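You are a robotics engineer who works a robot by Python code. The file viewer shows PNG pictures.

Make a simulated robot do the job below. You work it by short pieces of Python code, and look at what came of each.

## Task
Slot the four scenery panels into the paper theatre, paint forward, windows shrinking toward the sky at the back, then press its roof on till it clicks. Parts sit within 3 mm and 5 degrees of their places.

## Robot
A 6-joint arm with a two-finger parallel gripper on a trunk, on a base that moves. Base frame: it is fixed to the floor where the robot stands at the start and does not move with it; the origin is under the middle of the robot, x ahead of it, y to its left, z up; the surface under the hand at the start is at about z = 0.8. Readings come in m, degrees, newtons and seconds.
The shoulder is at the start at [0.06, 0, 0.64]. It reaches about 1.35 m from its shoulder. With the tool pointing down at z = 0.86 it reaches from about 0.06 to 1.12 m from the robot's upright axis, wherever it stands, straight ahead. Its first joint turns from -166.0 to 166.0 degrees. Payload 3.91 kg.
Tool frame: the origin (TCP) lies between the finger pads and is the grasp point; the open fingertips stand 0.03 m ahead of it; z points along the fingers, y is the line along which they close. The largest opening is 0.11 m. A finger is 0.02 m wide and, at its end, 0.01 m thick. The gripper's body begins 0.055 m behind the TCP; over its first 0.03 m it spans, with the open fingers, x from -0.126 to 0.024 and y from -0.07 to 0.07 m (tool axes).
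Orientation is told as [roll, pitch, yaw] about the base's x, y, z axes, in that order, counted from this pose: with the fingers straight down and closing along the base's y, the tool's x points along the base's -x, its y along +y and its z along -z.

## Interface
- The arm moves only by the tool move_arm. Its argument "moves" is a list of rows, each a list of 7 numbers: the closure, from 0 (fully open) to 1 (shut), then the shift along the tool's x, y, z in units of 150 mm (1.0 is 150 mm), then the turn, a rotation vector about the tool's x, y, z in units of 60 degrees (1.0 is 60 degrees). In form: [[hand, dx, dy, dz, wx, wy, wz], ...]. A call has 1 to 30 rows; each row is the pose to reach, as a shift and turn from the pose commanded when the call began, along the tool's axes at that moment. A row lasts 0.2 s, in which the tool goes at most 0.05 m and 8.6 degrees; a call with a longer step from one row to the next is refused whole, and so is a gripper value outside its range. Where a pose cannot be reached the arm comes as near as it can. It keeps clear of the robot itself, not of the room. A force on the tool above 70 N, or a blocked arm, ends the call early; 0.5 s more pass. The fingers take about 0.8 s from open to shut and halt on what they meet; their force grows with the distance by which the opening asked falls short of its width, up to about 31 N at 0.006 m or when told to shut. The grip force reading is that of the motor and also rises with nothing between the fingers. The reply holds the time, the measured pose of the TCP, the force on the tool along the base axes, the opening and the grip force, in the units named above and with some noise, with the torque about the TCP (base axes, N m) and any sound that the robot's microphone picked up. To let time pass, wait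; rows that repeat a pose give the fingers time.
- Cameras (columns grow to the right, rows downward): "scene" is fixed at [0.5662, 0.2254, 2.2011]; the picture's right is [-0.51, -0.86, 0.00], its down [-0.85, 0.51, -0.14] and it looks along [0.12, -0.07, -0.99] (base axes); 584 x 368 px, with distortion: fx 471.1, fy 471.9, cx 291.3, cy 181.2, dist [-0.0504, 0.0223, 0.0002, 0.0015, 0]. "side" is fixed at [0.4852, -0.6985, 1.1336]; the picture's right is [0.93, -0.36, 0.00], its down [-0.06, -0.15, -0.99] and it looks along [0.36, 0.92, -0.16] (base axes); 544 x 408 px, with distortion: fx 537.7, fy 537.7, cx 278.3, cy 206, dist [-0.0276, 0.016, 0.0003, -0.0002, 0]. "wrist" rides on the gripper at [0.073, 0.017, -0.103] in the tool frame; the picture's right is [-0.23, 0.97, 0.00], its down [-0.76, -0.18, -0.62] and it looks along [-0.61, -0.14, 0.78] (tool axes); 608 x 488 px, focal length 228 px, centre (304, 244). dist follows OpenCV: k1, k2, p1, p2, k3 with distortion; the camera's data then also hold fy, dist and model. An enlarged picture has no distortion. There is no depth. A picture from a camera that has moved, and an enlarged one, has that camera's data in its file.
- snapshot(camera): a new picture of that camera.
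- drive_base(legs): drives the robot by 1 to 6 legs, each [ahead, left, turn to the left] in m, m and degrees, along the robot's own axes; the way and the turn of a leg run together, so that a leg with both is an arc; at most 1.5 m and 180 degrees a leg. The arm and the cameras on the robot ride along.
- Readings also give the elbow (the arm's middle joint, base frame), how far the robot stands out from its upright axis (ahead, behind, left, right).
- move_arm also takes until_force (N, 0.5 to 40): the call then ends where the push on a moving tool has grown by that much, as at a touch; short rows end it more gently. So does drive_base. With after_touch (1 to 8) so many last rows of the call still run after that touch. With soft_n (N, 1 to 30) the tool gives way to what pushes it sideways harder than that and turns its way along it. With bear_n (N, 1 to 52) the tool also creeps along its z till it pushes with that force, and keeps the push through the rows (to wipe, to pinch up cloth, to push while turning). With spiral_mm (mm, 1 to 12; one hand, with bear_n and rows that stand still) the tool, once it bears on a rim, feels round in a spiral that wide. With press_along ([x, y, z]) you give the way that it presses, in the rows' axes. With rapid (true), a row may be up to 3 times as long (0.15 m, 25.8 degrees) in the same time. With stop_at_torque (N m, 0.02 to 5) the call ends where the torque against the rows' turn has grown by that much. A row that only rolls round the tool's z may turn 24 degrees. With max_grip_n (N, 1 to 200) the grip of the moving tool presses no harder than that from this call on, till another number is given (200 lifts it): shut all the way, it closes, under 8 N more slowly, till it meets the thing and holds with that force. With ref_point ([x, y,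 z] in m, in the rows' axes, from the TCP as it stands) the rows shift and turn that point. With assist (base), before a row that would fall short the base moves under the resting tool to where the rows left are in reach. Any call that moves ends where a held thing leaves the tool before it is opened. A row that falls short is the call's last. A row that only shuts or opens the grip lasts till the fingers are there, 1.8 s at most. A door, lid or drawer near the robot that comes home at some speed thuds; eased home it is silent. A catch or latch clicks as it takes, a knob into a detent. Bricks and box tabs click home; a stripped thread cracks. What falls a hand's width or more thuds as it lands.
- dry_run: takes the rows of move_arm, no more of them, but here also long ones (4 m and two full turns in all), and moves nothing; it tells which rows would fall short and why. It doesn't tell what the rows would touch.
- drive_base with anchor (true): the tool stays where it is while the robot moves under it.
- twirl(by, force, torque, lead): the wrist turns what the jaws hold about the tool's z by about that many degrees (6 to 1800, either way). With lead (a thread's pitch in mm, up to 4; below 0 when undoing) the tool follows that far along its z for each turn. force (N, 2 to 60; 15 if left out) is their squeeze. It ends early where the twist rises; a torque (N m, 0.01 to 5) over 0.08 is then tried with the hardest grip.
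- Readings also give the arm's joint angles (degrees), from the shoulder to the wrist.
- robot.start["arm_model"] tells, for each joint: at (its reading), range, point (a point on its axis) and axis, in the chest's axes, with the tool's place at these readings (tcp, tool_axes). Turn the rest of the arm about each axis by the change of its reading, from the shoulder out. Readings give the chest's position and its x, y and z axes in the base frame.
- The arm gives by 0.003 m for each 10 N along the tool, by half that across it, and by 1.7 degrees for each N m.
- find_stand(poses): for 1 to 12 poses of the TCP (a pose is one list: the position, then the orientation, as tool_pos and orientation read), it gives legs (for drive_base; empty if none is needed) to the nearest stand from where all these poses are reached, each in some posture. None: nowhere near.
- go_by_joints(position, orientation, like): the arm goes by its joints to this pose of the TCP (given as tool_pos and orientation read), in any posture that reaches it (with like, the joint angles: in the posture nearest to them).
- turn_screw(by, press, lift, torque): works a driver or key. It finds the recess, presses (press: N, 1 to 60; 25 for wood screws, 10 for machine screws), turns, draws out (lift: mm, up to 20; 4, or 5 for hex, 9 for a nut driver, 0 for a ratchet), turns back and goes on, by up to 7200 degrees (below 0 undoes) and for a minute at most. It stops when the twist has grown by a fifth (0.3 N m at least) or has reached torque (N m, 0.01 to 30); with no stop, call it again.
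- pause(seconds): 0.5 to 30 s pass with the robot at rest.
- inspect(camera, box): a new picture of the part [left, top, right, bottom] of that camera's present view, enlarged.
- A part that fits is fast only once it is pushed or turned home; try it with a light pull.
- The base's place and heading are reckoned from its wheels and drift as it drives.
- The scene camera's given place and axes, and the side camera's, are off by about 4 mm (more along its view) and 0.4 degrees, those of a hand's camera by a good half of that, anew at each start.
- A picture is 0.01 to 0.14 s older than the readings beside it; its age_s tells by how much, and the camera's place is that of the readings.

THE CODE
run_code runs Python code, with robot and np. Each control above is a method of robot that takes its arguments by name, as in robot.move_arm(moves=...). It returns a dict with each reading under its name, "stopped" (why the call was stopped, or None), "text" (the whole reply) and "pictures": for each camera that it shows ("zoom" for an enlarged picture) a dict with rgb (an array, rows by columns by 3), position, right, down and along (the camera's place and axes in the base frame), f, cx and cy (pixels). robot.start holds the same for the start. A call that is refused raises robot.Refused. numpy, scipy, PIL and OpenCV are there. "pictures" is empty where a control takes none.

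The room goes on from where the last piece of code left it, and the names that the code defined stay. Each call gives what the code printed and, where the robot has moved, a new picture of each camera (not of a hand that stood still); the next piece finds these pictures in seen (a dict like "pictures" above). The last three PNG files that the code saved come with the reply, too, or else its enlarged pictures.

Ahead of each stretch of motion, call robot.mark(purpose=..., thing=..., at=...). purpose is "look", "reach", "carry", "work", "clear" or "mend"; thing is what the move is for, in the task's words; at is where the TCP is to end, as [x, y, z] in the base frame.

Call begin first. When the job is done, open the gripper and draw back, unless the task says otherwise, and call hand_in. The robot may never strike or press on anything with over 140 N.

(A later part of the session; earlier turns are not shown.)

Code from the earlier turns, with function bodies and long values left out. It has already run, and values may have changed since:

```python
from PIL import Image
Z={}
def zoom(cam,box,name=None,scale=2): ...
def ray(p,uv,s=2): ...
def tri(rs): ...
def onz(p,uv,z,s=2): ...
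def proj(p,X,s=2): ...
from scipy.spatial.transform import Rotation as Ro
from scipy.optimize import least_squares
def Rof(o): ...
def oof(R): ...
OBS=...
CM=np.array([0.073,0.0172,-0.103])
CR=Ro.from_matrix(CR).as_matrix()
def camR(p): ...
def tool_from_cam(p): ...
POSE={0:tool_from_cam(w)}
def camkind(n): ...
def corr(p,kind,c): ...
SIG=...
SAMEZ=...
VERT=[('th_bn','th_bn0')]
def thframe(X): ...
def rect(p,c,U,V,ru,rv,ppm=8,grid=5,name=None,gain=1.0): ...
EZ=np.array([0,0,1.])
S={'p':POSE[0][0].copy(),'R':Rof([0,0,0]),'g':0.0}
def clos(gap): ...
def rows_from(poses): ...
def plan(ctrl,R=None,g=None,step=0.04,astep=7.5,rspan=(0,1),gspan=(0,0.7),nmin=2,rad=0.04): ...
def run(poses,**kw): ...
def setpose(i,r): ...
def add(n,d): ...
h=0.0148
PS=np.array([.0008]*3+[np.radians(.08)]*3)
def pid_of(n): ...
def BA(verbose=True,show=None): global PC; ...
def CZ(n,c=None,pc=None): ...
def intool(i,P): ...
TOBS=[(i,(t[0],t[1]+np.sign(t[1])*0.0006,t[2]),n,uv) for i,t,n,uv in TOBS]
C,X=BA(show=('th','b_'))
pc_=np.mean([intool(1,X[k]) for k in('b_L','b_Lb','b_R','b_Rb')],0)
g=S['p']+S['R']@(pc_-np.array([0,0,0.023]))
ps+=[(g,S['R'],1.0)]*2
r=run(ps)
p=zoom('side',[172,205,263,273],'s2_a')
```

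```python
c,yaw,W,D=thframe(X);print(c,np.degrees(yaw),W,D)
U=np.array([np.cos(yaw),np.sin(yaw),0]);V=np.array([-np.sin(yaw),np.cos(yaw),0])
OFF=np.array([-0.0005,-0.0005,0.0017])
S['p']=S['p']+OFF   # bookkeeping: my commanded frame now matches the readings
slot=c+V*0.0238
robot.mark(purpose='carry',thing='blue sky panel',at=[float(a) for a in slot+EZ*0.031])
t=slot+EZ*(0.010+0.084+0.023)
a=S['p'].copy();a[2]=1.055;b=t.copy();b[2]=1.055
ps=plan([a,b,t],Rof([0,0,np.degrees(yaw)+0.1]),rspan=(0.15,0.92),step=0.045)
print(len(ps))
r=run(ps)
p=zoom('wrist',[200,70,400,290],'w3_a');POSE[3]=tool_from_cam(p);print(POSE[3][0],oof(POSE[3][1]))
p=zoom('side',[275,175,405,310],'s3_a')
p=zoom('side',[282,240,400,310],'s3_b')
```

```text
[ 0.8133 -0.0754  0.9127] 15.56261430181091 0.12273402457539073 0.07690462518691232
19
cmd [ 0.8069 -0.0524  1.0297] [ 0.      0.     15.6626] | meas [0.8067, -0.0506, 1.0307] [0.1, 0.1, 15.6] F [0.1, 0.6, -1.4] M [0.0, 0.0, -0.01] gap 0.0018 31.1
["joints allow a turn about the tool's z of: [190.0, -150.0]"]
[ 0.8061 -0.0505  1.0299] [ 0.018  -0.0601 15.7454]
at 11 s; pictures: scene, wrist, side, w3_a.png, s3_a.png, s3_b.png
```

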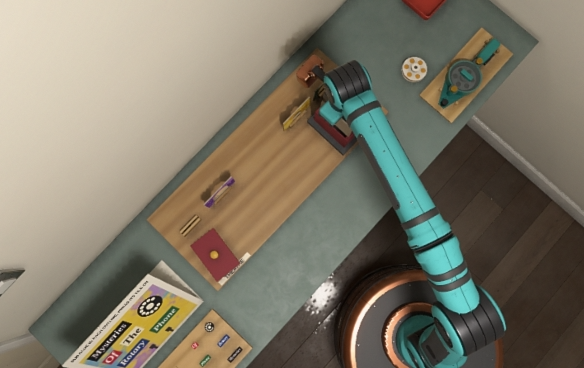

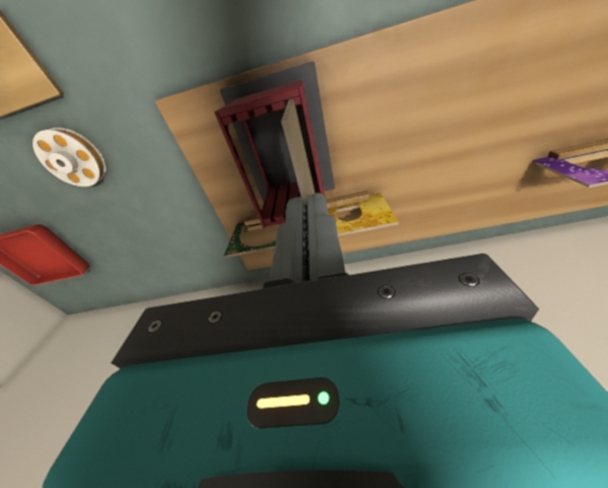

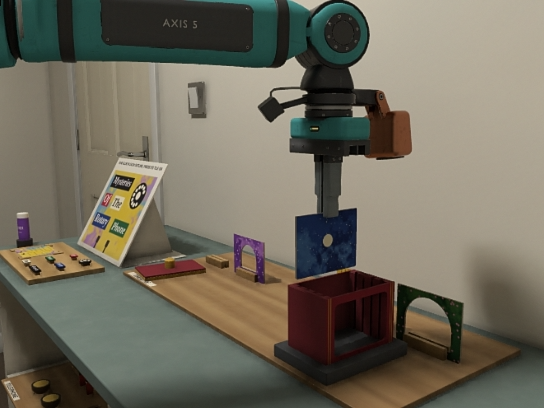

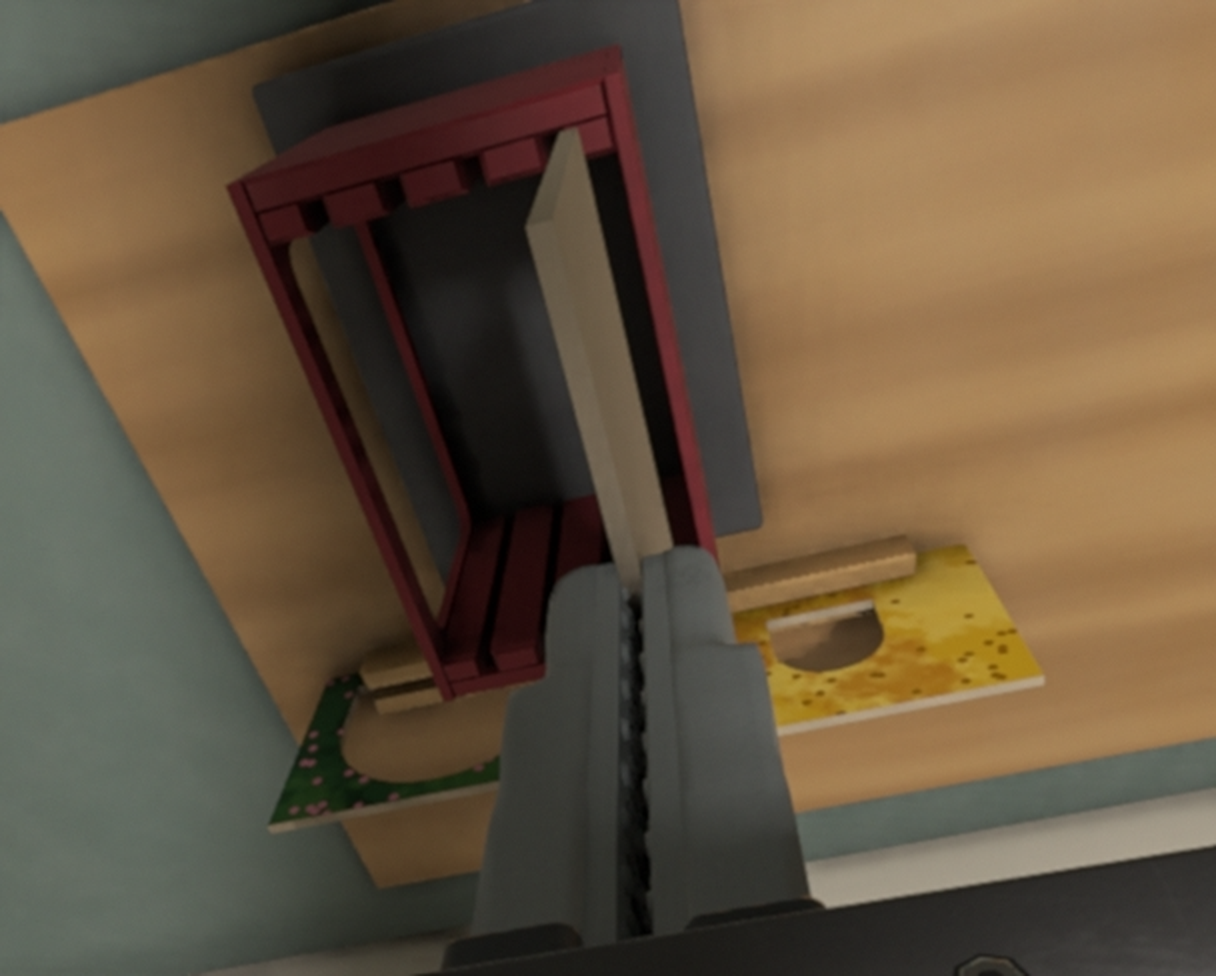

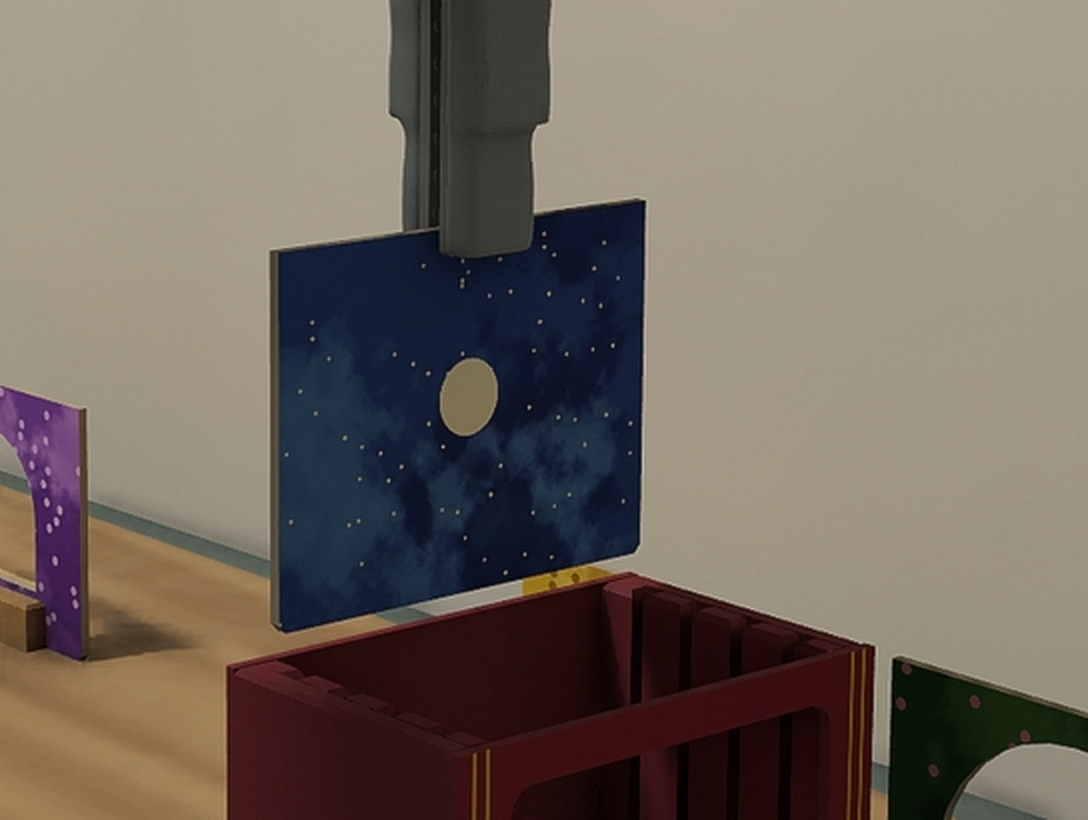

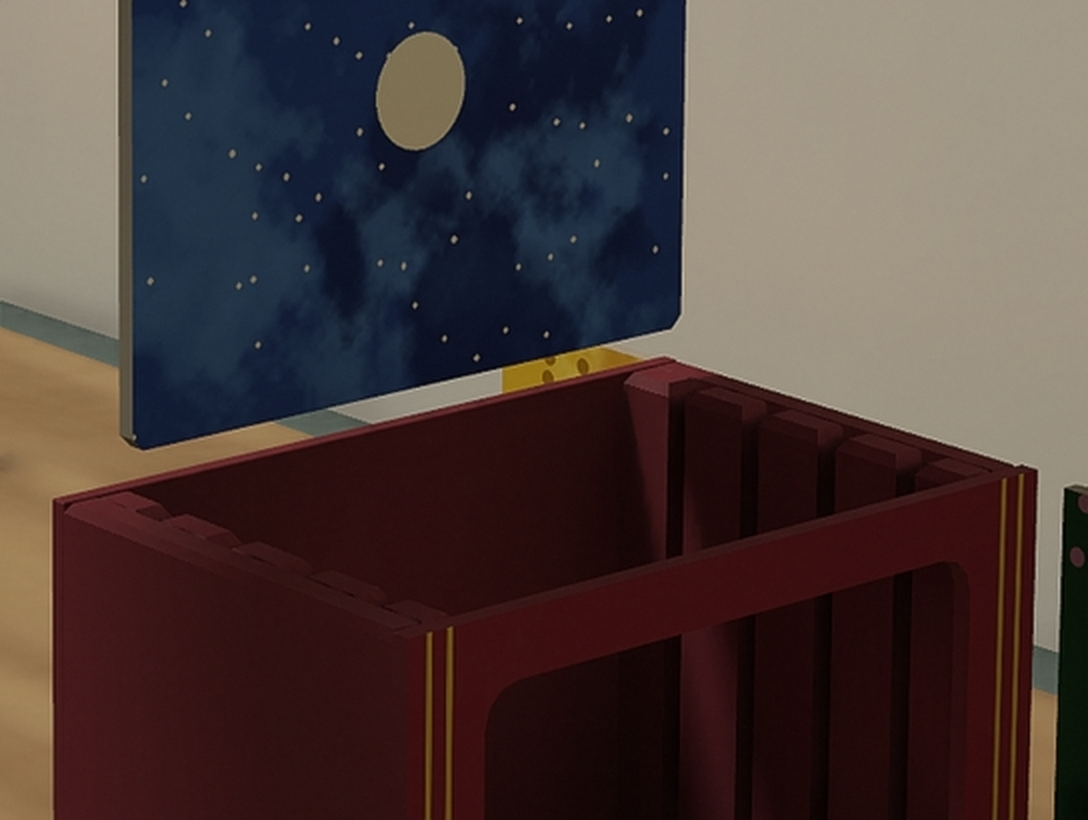

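```python
def zoom(cam,box,name=None,scale=2,gam=1.0):
    r=robot.inspect(camera=cam,box=box)
    p=r['pictures']['zoom']
    if name:
        Z[name]=p
        im=Image.fromarray((255*(p['rgb']/255.)**gam).astype('u1')); im=im.resize((im.width*scale,im.height*scale),Image.LANCZOS); im.save(name+'.png')
    return p
p=zoom('wrist',[210,72,315,152],'w3_b',gam=0.65)
p=zoom('wrist',[215,180,320,262],'w3_c',gam=0.65)
p=zoom('side',[285,195,376,290],'s3_c',gam=0.7)
```

```text
at 11 s; pictures: w3_b.png, w3_c.png, s3_c.png
```

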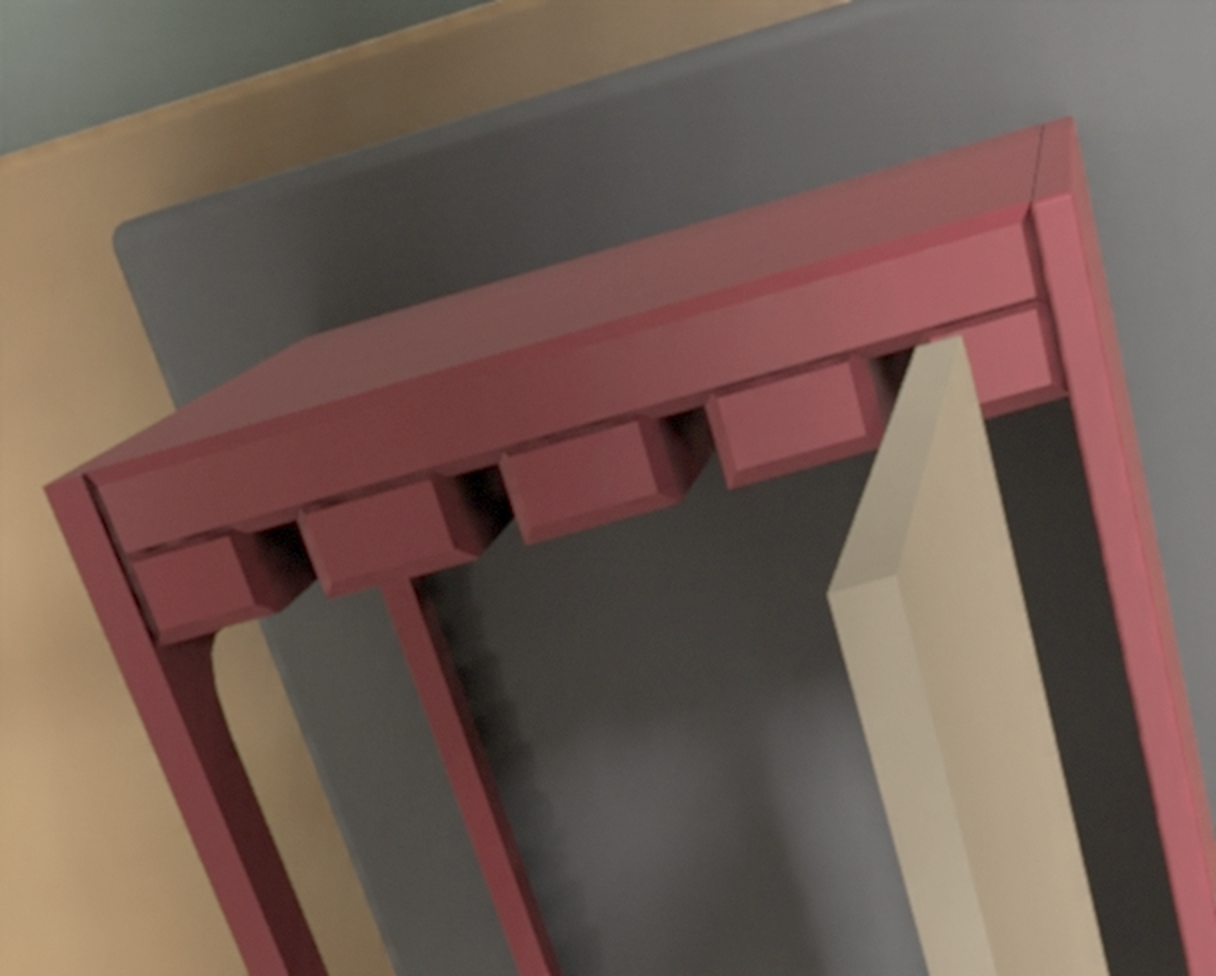

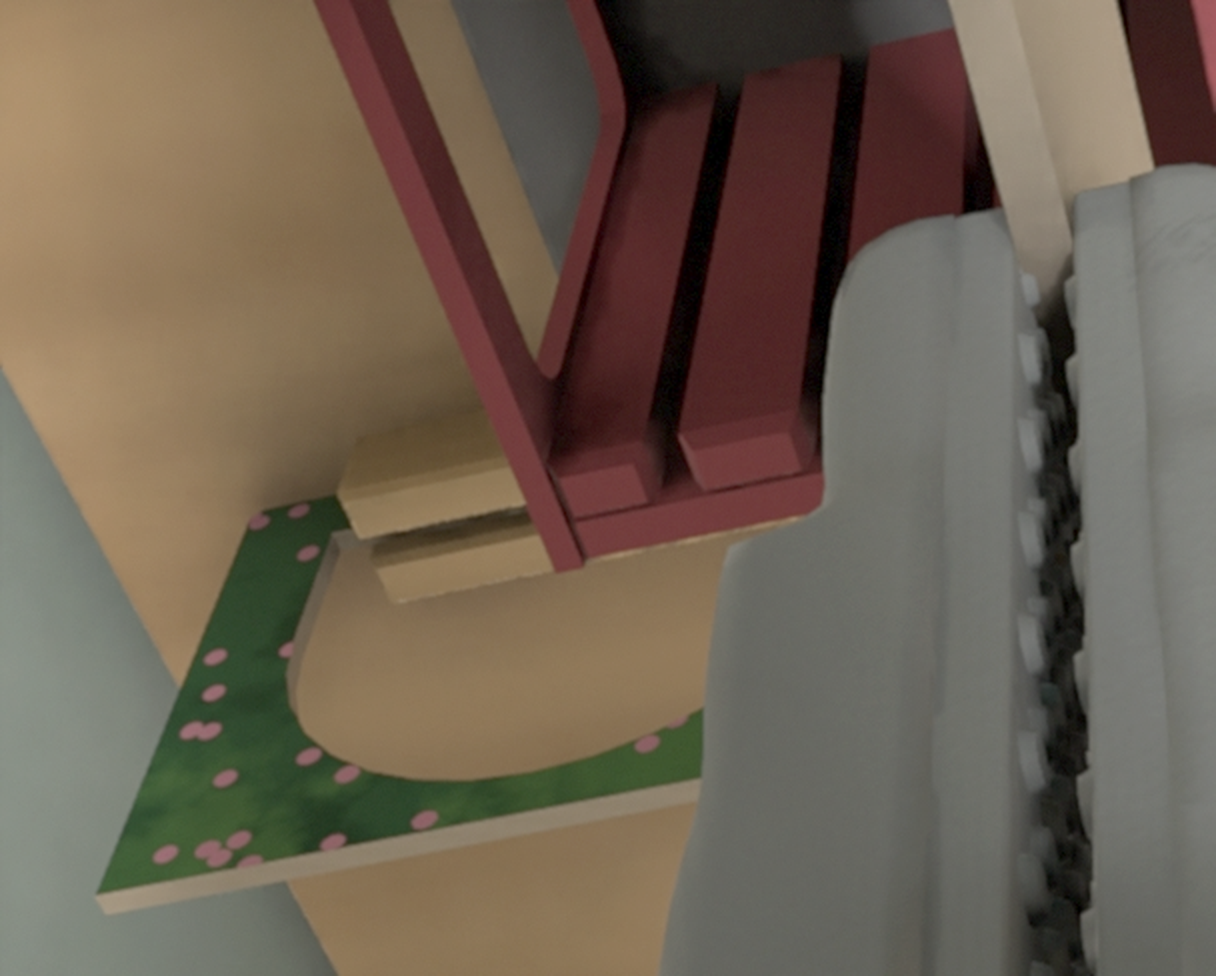

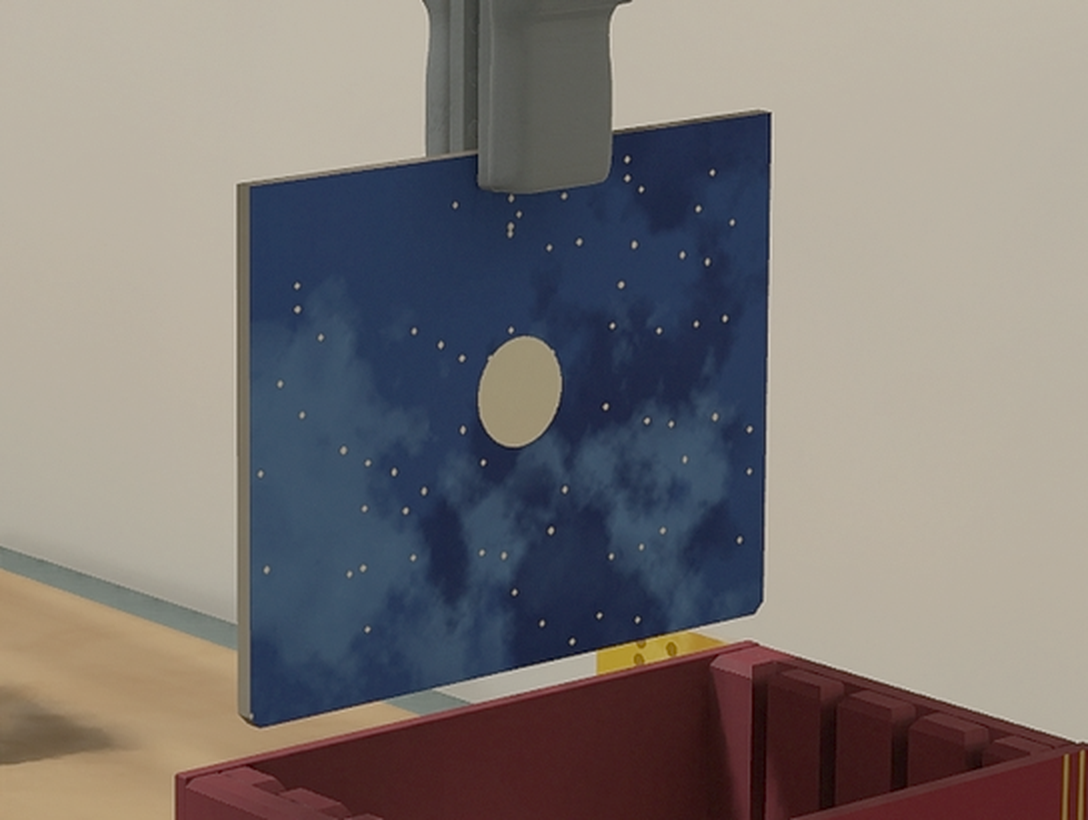

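```python
add('w3_b',{'th_fn':(45,487),'th_bn':(1071,193),'th_bn0':(1072,117),'h_tf':(828,595),'h_tb':(896,574),'h_bf':(916,346),'h_bb':(957,334)})
add('w3_c',{'th_ff':(556,572),'g_R':(97,894)})
add('w3_a',{'y_L':(1043,676)})
add('s3_c',{'h_tf':(250,185),'h_tb':(237,183),'h_bf':(252,716),'h_bb':(239,710)})
TOBS+=[(3,(0.0095,-0.0015,0.0297),'s3_c',(479,187)),(3,(0.0095,0.0015,0.0297),'w3_c',(1075,194)),(3,(0.0095,-0.0015,0.0297),'w3_c',(1002,208))]
P2=POSE.pop(2)
C,X=BA()
c,yaw,W,D=thframe(X);print(c,np.degrees(yaw),W,D)
U=np.array([np.cos(yaw),np.sin(yaw),0]);V=np.array([-np.sin(yaw),np.cos(yaw),0])
def th(P): return np.array([(P-c)@U,(P-c)@V,(P-c)[2]])*1000
for k in('h_tf','h_tb','h_bf','h_bb','th_ff','th_fn','th_bn','th_bf'): print(k,th(X[k]),intool(3,X[k])*1000)
print('tcp',th(PC[3][0]))
def onplane(p,uv,P0,n):
    o,d=ray(p,uv);return o+d*((P0-o)@n)/(d@n)
n=PC[3][1][:,1]
for uv in[(771,112),(763,601),(755,614),(260,727)]: q=onplane(CZ('s3_c'),uv,X['h_tf'],n);print(th(q),intool(3,q)*1000)
_=rect(CZ('w3_b'),c,V,-U,(-42,42),(40,68),14,name='r1',gain=1.8)
```

```text
cost 39.620348336694036
[[-0.3839 -1.0033  0.8023  0.2756 -0.4359 -0.7473]
 [ 0.4546  1.271   0.1695  0.1752 -1.1705  1.0154]
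 [-1.7607 -0.3543 -0.6194 -0.4141 -0.0354  0.993 ]]
pose 0 [0.6653 0.2452 1.1485] [-0.0667 -0.0581  0.0657] [0.5434 0.2821 0.5769]
pose 1 [0.7727 0.4441 0.956 ] [ -0.0746   0.016  -74.0921] [-0.3825 -0.8396 -0.4218]
pose 3 [ 0.8057 -0.0499  1.03  ] [ 0.0456 -0.0612 15.7092] [-0.4465  0.5909  0.104 ]
th_ff [ 0.8839 -0.0977  0.9124] [0.7517 0.8202 0.6207]
th_fn [ 0.7653 -0.1307  0.9124] [0.6888 0.8394 0.6188]
th_bn [ 0.7446 -0.0563  0.9122] [0.6284 0.7413 0.6196]
th_bf [ 0.8629 -0.0232  0.9124] [0.719  0.7976 0.6262]
th_bn0 [ 0.7446 -0.0564  0.8268] [0.6536 0.7642 0.7346]
g_L [ 0.9172 -0.0552  0.8933] [0.7939 0.8578 0.6304]
g_R [ 0.947  -0.1604  0.8932] [0.8761 0.9422 0.6284]
b_L [0.7593 0.4997 0.8931] [0.6756 0.751  0.6287]
b_R [0.7893 0.3947 0.8932] [0.6161 0.6853 0.6219]
moon [0.7742 0.4474 0.8541] [0.6788 0.7777 0.7178]
p_L [0.7946 0.375  0.8931] [0.6302 0.7338 0.6308]
p_R [0.8245 0.2702 0.8933] [0.6415 0.7963 0.631 ]
y_L [0.8819 0.0689 0.8933] [0.6689 0.6899 0.6325]
lab1 [0.6263 0.343  0.809 ] [0.6444 0.6689 0.7146]
lab2 [0.6129 0.339  0.809 ] [0.6515 0.6696 0.7156]
lab3 [0.5803 0.4539 0.809 ] [0.7407 0.7561 0.7235]
lab4 [0.5937 0.4578 0.8089] [0.7376 0.8022 0.7342]
rA [0.7363 0.393  0.8191] [0.6333 0.6806 0.7029]
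rB [0.6077 0.376  0.8191] [0.6705 0.6875 0.7043]
rC [0.5968 0.4593 0.819 ] [0.7289 0.7508 0.7083]
rD [0.7256 0.4766 0.8192] [0.6835 0.7407 0.711 ]
brd_nr [ 0.7738 -0.2347  0.8089] [0.916  1.1552 0.772 ]
b_Lb [0.7621 0.5005 0.8932] [0.6842 0.754  0.6669]
b_Rb [0.7919 0.3953 0.8933] [0.6176 0.689  0.6226]
h_tf [ 0.7529 -0.0663  1.0059] [0.6182 0.7319 0.5832]
h_tb [ 0.752  -0.0633  1.0057] [0.616  0.7289 0.5839]
h_bf [ 0.7528 -0.0665  0.9233] [0.6321 0.7482 0.6263]
h_bb [ 0.752  -0.0637  0.9236] [0.6294 0.745  0.6263]
('p_R', 'w0_a', array([0.356 , 3.4827]))
((-0.0095, np.float64(0.055600000000000004), 0.0297), 'w0_fr', array([-0.4328, -3.4183]))
((0.0095, np.float64(0.0154), 0.0297), 'w1_a', array([-3.7645,  0.9955]))
((0.0095, 0.0015, 0.0297), 'w3_c', array([-4.3515,  2.7217]))
((0.0095, -0.0015, 0.0297), 'w3_c', array([15.998 ,  0.1997]))
[ 0.8142 -0.0769  0.9123] 15.605882155977993 0.12300079885518403 0.07731825248548246
h_tf [-56.1735  26.7748  93.5346] [55.2947 -1.4886 24.044 ]
h_tb [-56.2552  29.8536  93.4119] [55.3709  1.5902 24.1691]
h_bf [-56.2839  26.6146  10.9761] [ 55.4936  -1.7143 106.6022]
h_bb [-56.3505  29.5283  11.2637] [ 55.5547   1.1997 106.3169]
th_ff [ 61.5744 -38.7025   0.0371] [-62.2349 -67.2527 117.6149]
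th_fn [-61.5246 -38.6156   0.0781] [ 60.8636 -66.9436 117.4426]
th_bn [-61.4761  38.6473  -0.149 ] [ 60.676   10.3188 117.7314]
th_bf [61.4264 38.6709  0.0339] [-62.2265  10.1208 117.6796]
tcp [ -0.9073  28.3439 117.6389]
[53.1683 26.9722 93.4104] [-54.0471  -1.4886  24.2851]
[53.3158 27.0383 10.6043] [-54.1063  -1.4886 107.0913]
[51.5006 27.0366  8.6739] [-52.289   -1.4886 109.0197]
[-54.2449  26.8457   8.828 ] [ 53.4564  -1.4886 108.7527]
at 11 s; pictures: r1.png
```

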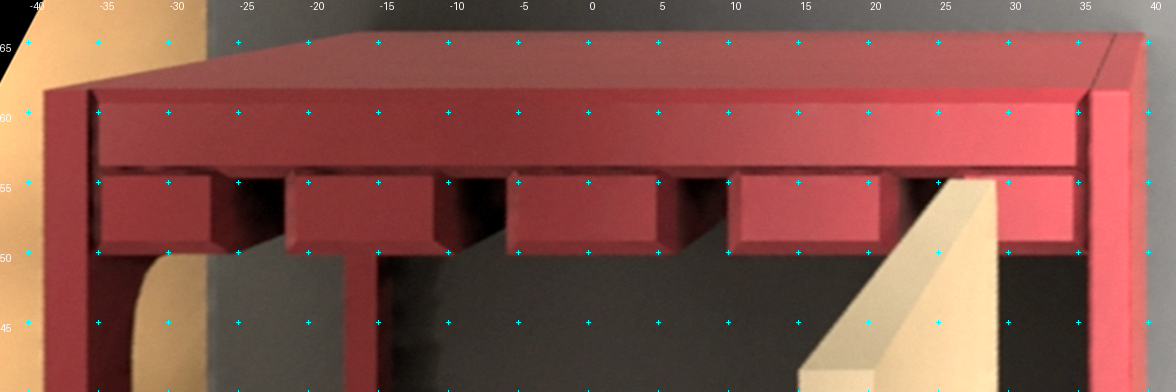

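```python
a=S['p']+U*0.0015-V*0.0042
Rp=Rof([0,0,15.58])
ps=[(S['p']+(a-S['p'])*0.6-EZ*0.001,Rp,1.0),(a-EZ*0.003,Rp,1.0),(a-EZ*0.005,Rp,1.0),(a-EZ*0.007,Rp,1.0),(a-EZ*0.009,Rp,1.0),(a-EZ*0.011,Rp,1.0),(a-EZ*0.013,Rp,1.0),(a-EZ*0.015,Rp,1.0)]
r=run(ps,until_force=4)
p=zoom('wrist',[210,72,315,152],'w4_b',gam=0.65);P4=tool_from_cam(p);print(th(P4[0]))
p=zoom('side',[285,200,376,295],'s4_c',gam=0.7)
```

```text
cmd [ 0.8095 -0.0561  1.0147] [ 0.    0.   15.58] | meas [0.8077, -0.0562, 1.0153] [0.1, 0.2, 15.6] F [-1.0, 0.4, 0.4] M [-0.03, 0.01, 0.01] gap 0.0018 30.7
["joints allow a turn about the tool's z of: [190.0, -150.0]"]
[  1.9718  22.6317 102.7169]
at 13 s; pictures: scene, wrist, side, w4_b.png, s4_c.png
```

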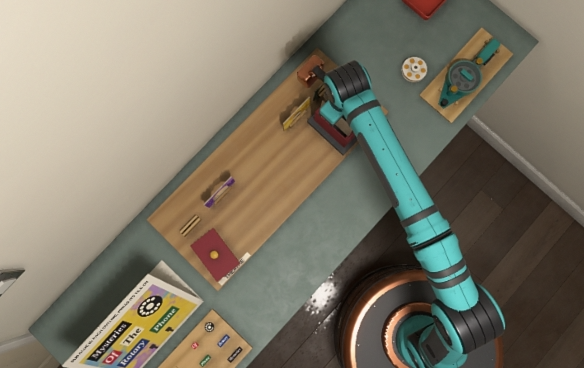

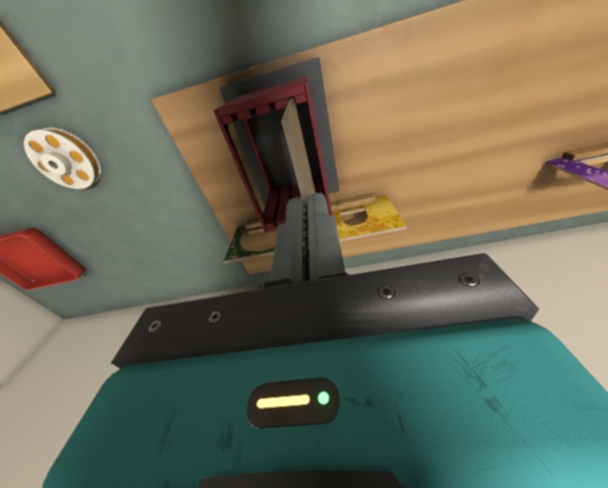

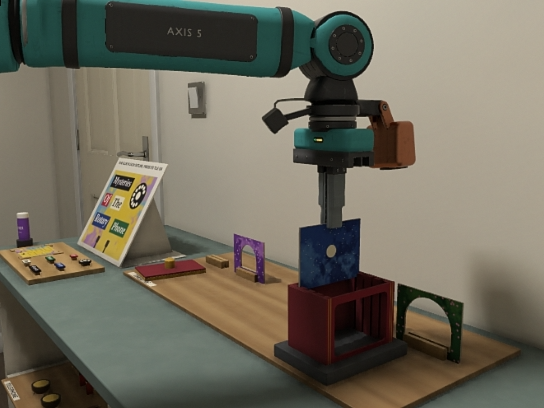

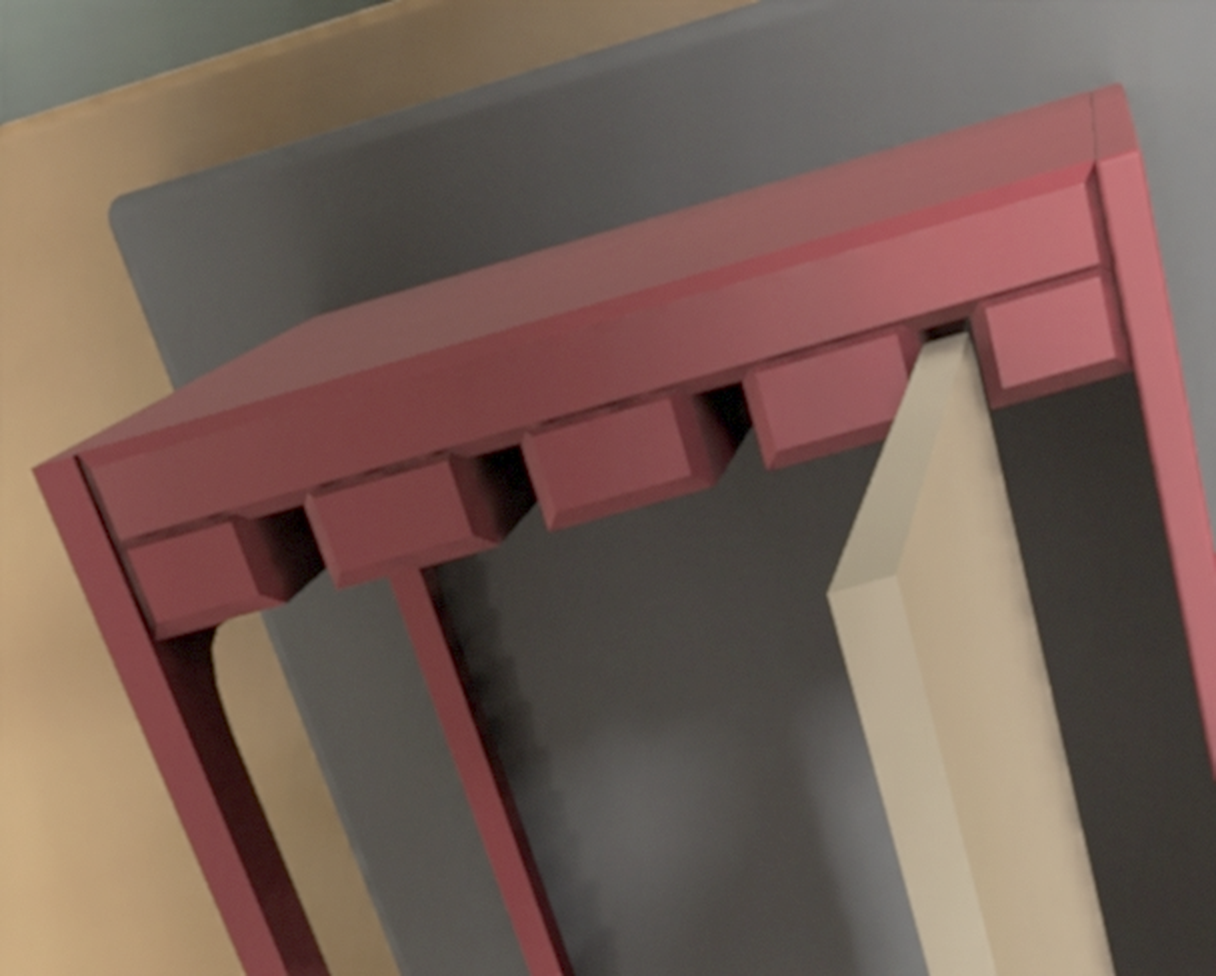

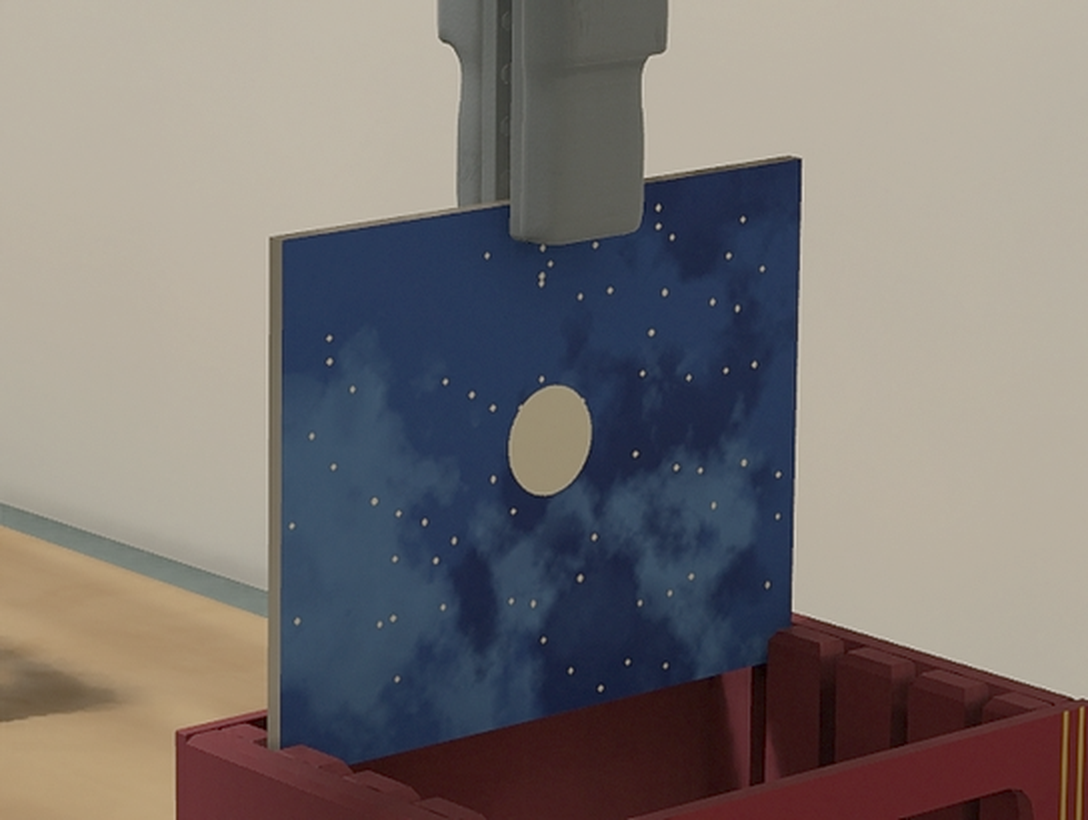

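```python
def fitpose(n,d,P0):
    """tool pose from known points in a wrist picture"""
    i=pid_of(n)
    def f(x):
        pc={i:(P0[0]+x[:3],Ro.from_rotvec(x[3:]).as_matrix()@P0[1])};q=CZ(n,C,pc)
        return np.concatenate([x/PS]+[(proj(q,X[k])-uv)/1.5 for k,uv in d.items()])
    x=least_squares(f,np.zeros(6),x_scale=0.001).x
    PC[i]=(P0[0]+x[:3],Ro.from_rotvec(x[3:]).as_matrix()@P0[1]);return f(x)[6:]*1.5
print(fitpose('w4_b',{'th_fn':(33,469),'th_bn':(1140,150)},(P4[0],S['R'])),th(PC[4][0]))
q,e=tri([ray(CZ('w4_b'),(828,595)),ray(CZ('s4_c'),(282,239))]);print(th(q),e, th(S['p']))
a=S['p'].copy()
ps=[(a-EZ*d,S['R'],1.0) for d in np.linspace(0,0.0712,16)[1:]]
r=run(ps,until_force=5)
p=zoom('wrist',[180,50,380,230],'w5_b',gam=0.65);P5=tool_from_cam(p);print(th(P5[0]))
p=zoom('side',[285,250,376,318],'s5_c',gam=0.7)
```

```text
[ 0.2308  0.6655 -0.1215 -0.7565] [  1.4134  23.2005 102.6313]
[-53.9923  21.7846  79.2137] [np.float64(1.40934401046306e-05), np.float64(1.4093440104389483e-05)] [  1.0857  21.3788 102.3664]
STOPPED stopped in row 14: the force on the tool changed by as much as was asked; the commanded pose now lies on the row's line, as far along as the tool got
cmd [ 0.81   -0.0539  0.9605] [ 0.    0.   15.58] | meas [0.81, -0.0539, 0.9605] [0.1, 0.1, 15.6] F [-0.6, -0.1, -1.1] M [0.0, 0.01, -0.01] gap 0.0018 31.1
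["joints allow a turn about the tool's z of: [190.0, -150.0]", "stopped in row 14: the force on the tool changed by as much as was asked; the commanded pose now lies on the row's line, as far along as the tool got"]
[ 1.8063 22.7168 48.7277]
at 16 s; pictures: scene, wrist, side, w5_b.png, s5_c.png
```

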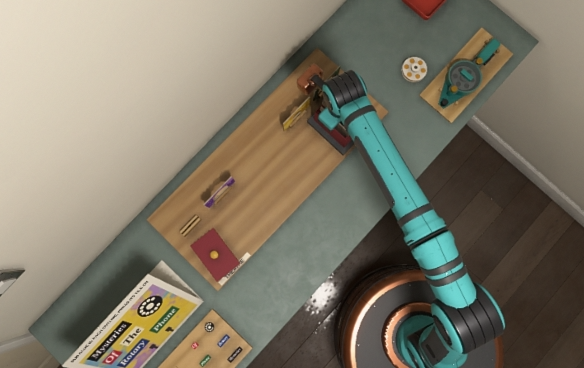

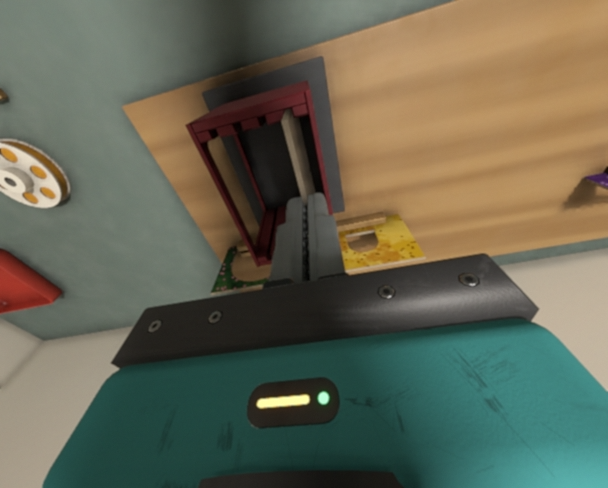

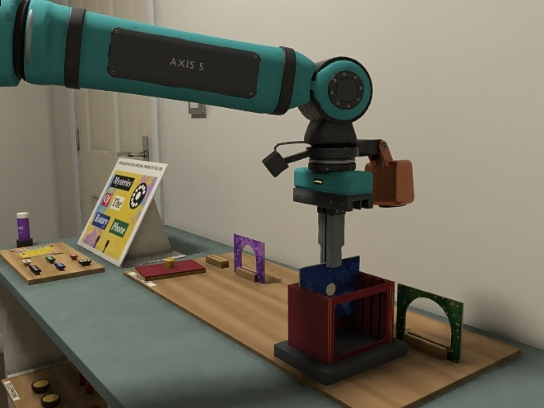

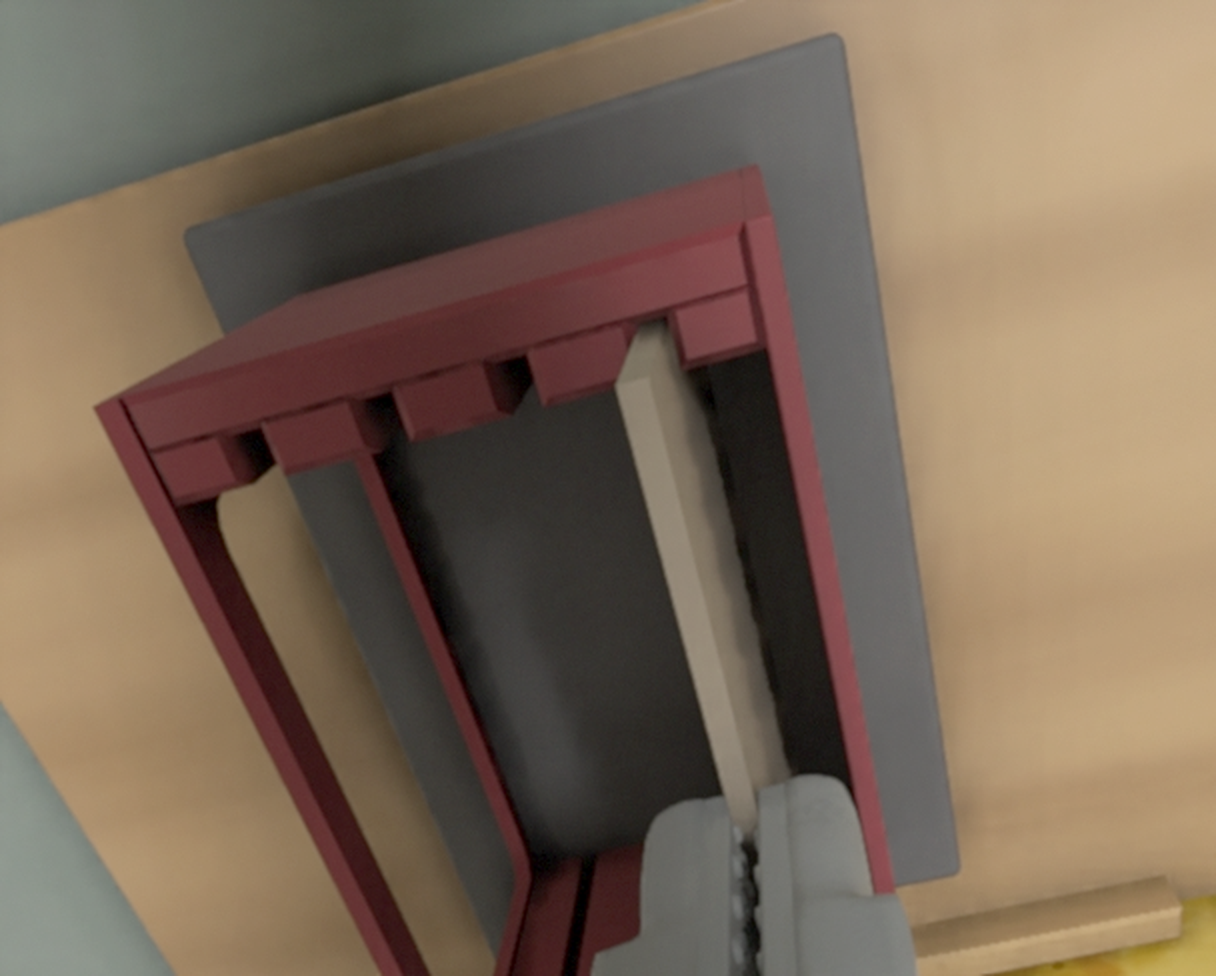

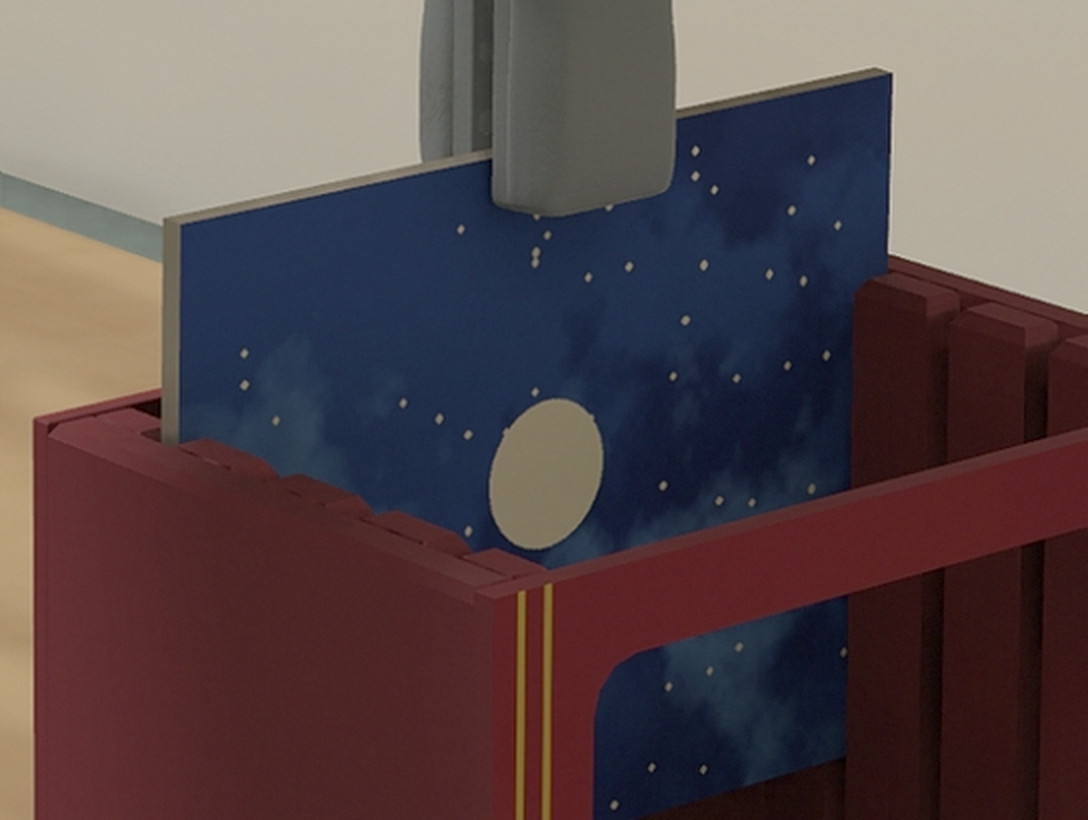

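```python
print(fitpose('w5_b',{'th_fn':(94,408),'th_bn':(772,216),'th_bn0':(758,165)},(P5[0],S['R'])),th(PC[5][0]),oof(PC[5][1]))
q,e=tri([ray(CZ('w5_b'),(615,384)),ray(CZ('s5_c'),(181,225))]);print(th(q),e,intool(5,q)*1000)
q2,e=tri([ray(CZ('w5_b'),(648,375)),ray(CZ('s5_c'),(163,218))]);print(th(q2),e)
print(th(onplane(CZ('s5_c'),(892,73),q,V)))
for k in('th_fn','th_bn'):print(proj(CZ('s5_c'),X[k]))
p=zoom('wrist',[210,72,315,152],'w5_c',gam=0.65)
p=zoom('side',[315,285,406,365],'s5_d',gam=0.55)
```

```text
[ 0.2708  0.6827 -0.3565 -0.519   0.3321 -0.4479] [ 1.3254 23.1464 48.6251] [ 0.0143  0.0156 15.607 ]
[-54.1707  21.5987  24.6949] [np.float64(4.664826915309831e-05), np.float64(4.6648269153211645e-05)] [55.4896 -1.5526 23.9449]
[-54.1775  24.7717  24.7828] [np.float64(6.0790341118804846e-05), np.float64(6.079034111888044e-05)]
[55.156  21.5987 24.5939]
[494.1767 597.5061]
[ 34.031 418.337]
at 16 s; pictures: w5_c.png, s5_d.png
```

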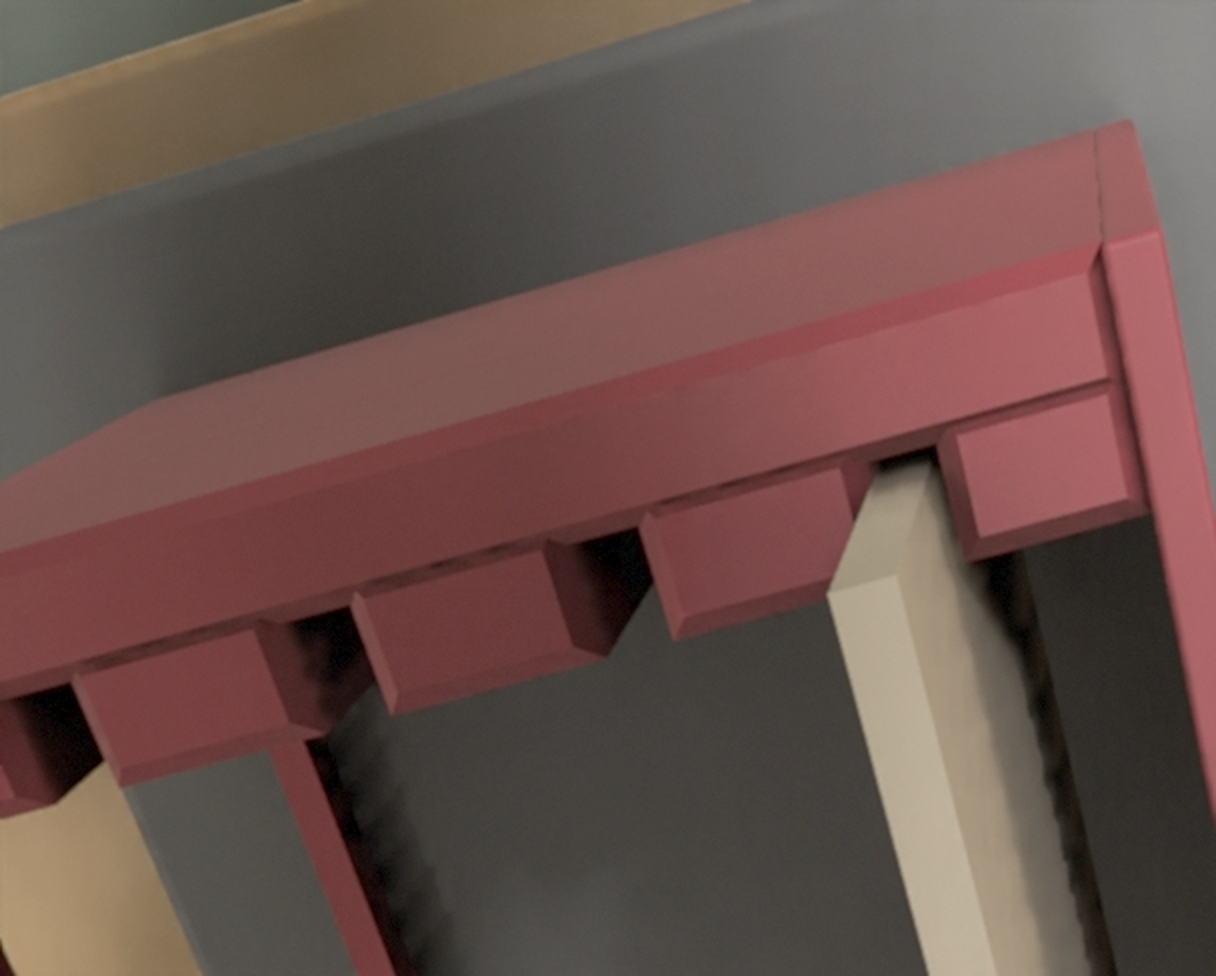

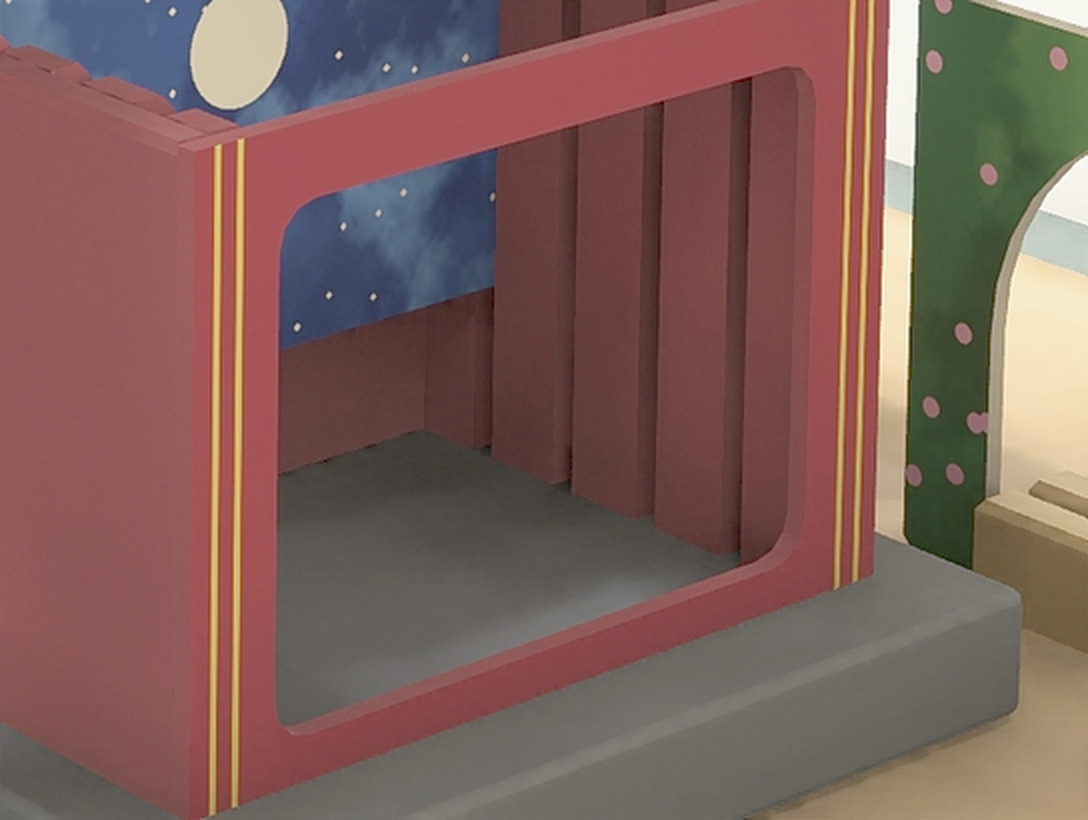

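```python
S['p']=PC[5][0].copy()
a=S['p']+V*0.0007-U*0.0005
ps=[(a-EZ*d,S['R'],1.0) for d in (0.001,0.005,0.009,0.013,0.016,0.0177)]
r=run(ps,until_force=7)
p=zoom('wrist',[165,50,365,230],'w6_b',gam=0.65);P6=tool_from_cam(p);print(th(P6[0]))
p=zoom('side',[285,250,376,318],'s6_c',gam=0.7)
```

```text
cmd [ 0.8086 -0.0538  0.9433] [ 0.    0.   15.58] | meas [0.8079, -0.0556, 0.9421] [0.1, 0.1, 15.6] F [-0.1, -0.2, -0.3] M [0.0, -0.03, 0.02] gap 0.0018 30.8
["joints allow a turn about the tool's z of: [190.0, -150.0]"]
[ 0.3064 23.9242 30.0724]
at 18 s; pictures: scene, wrist, side, w6_b.png, s6_c.png
```

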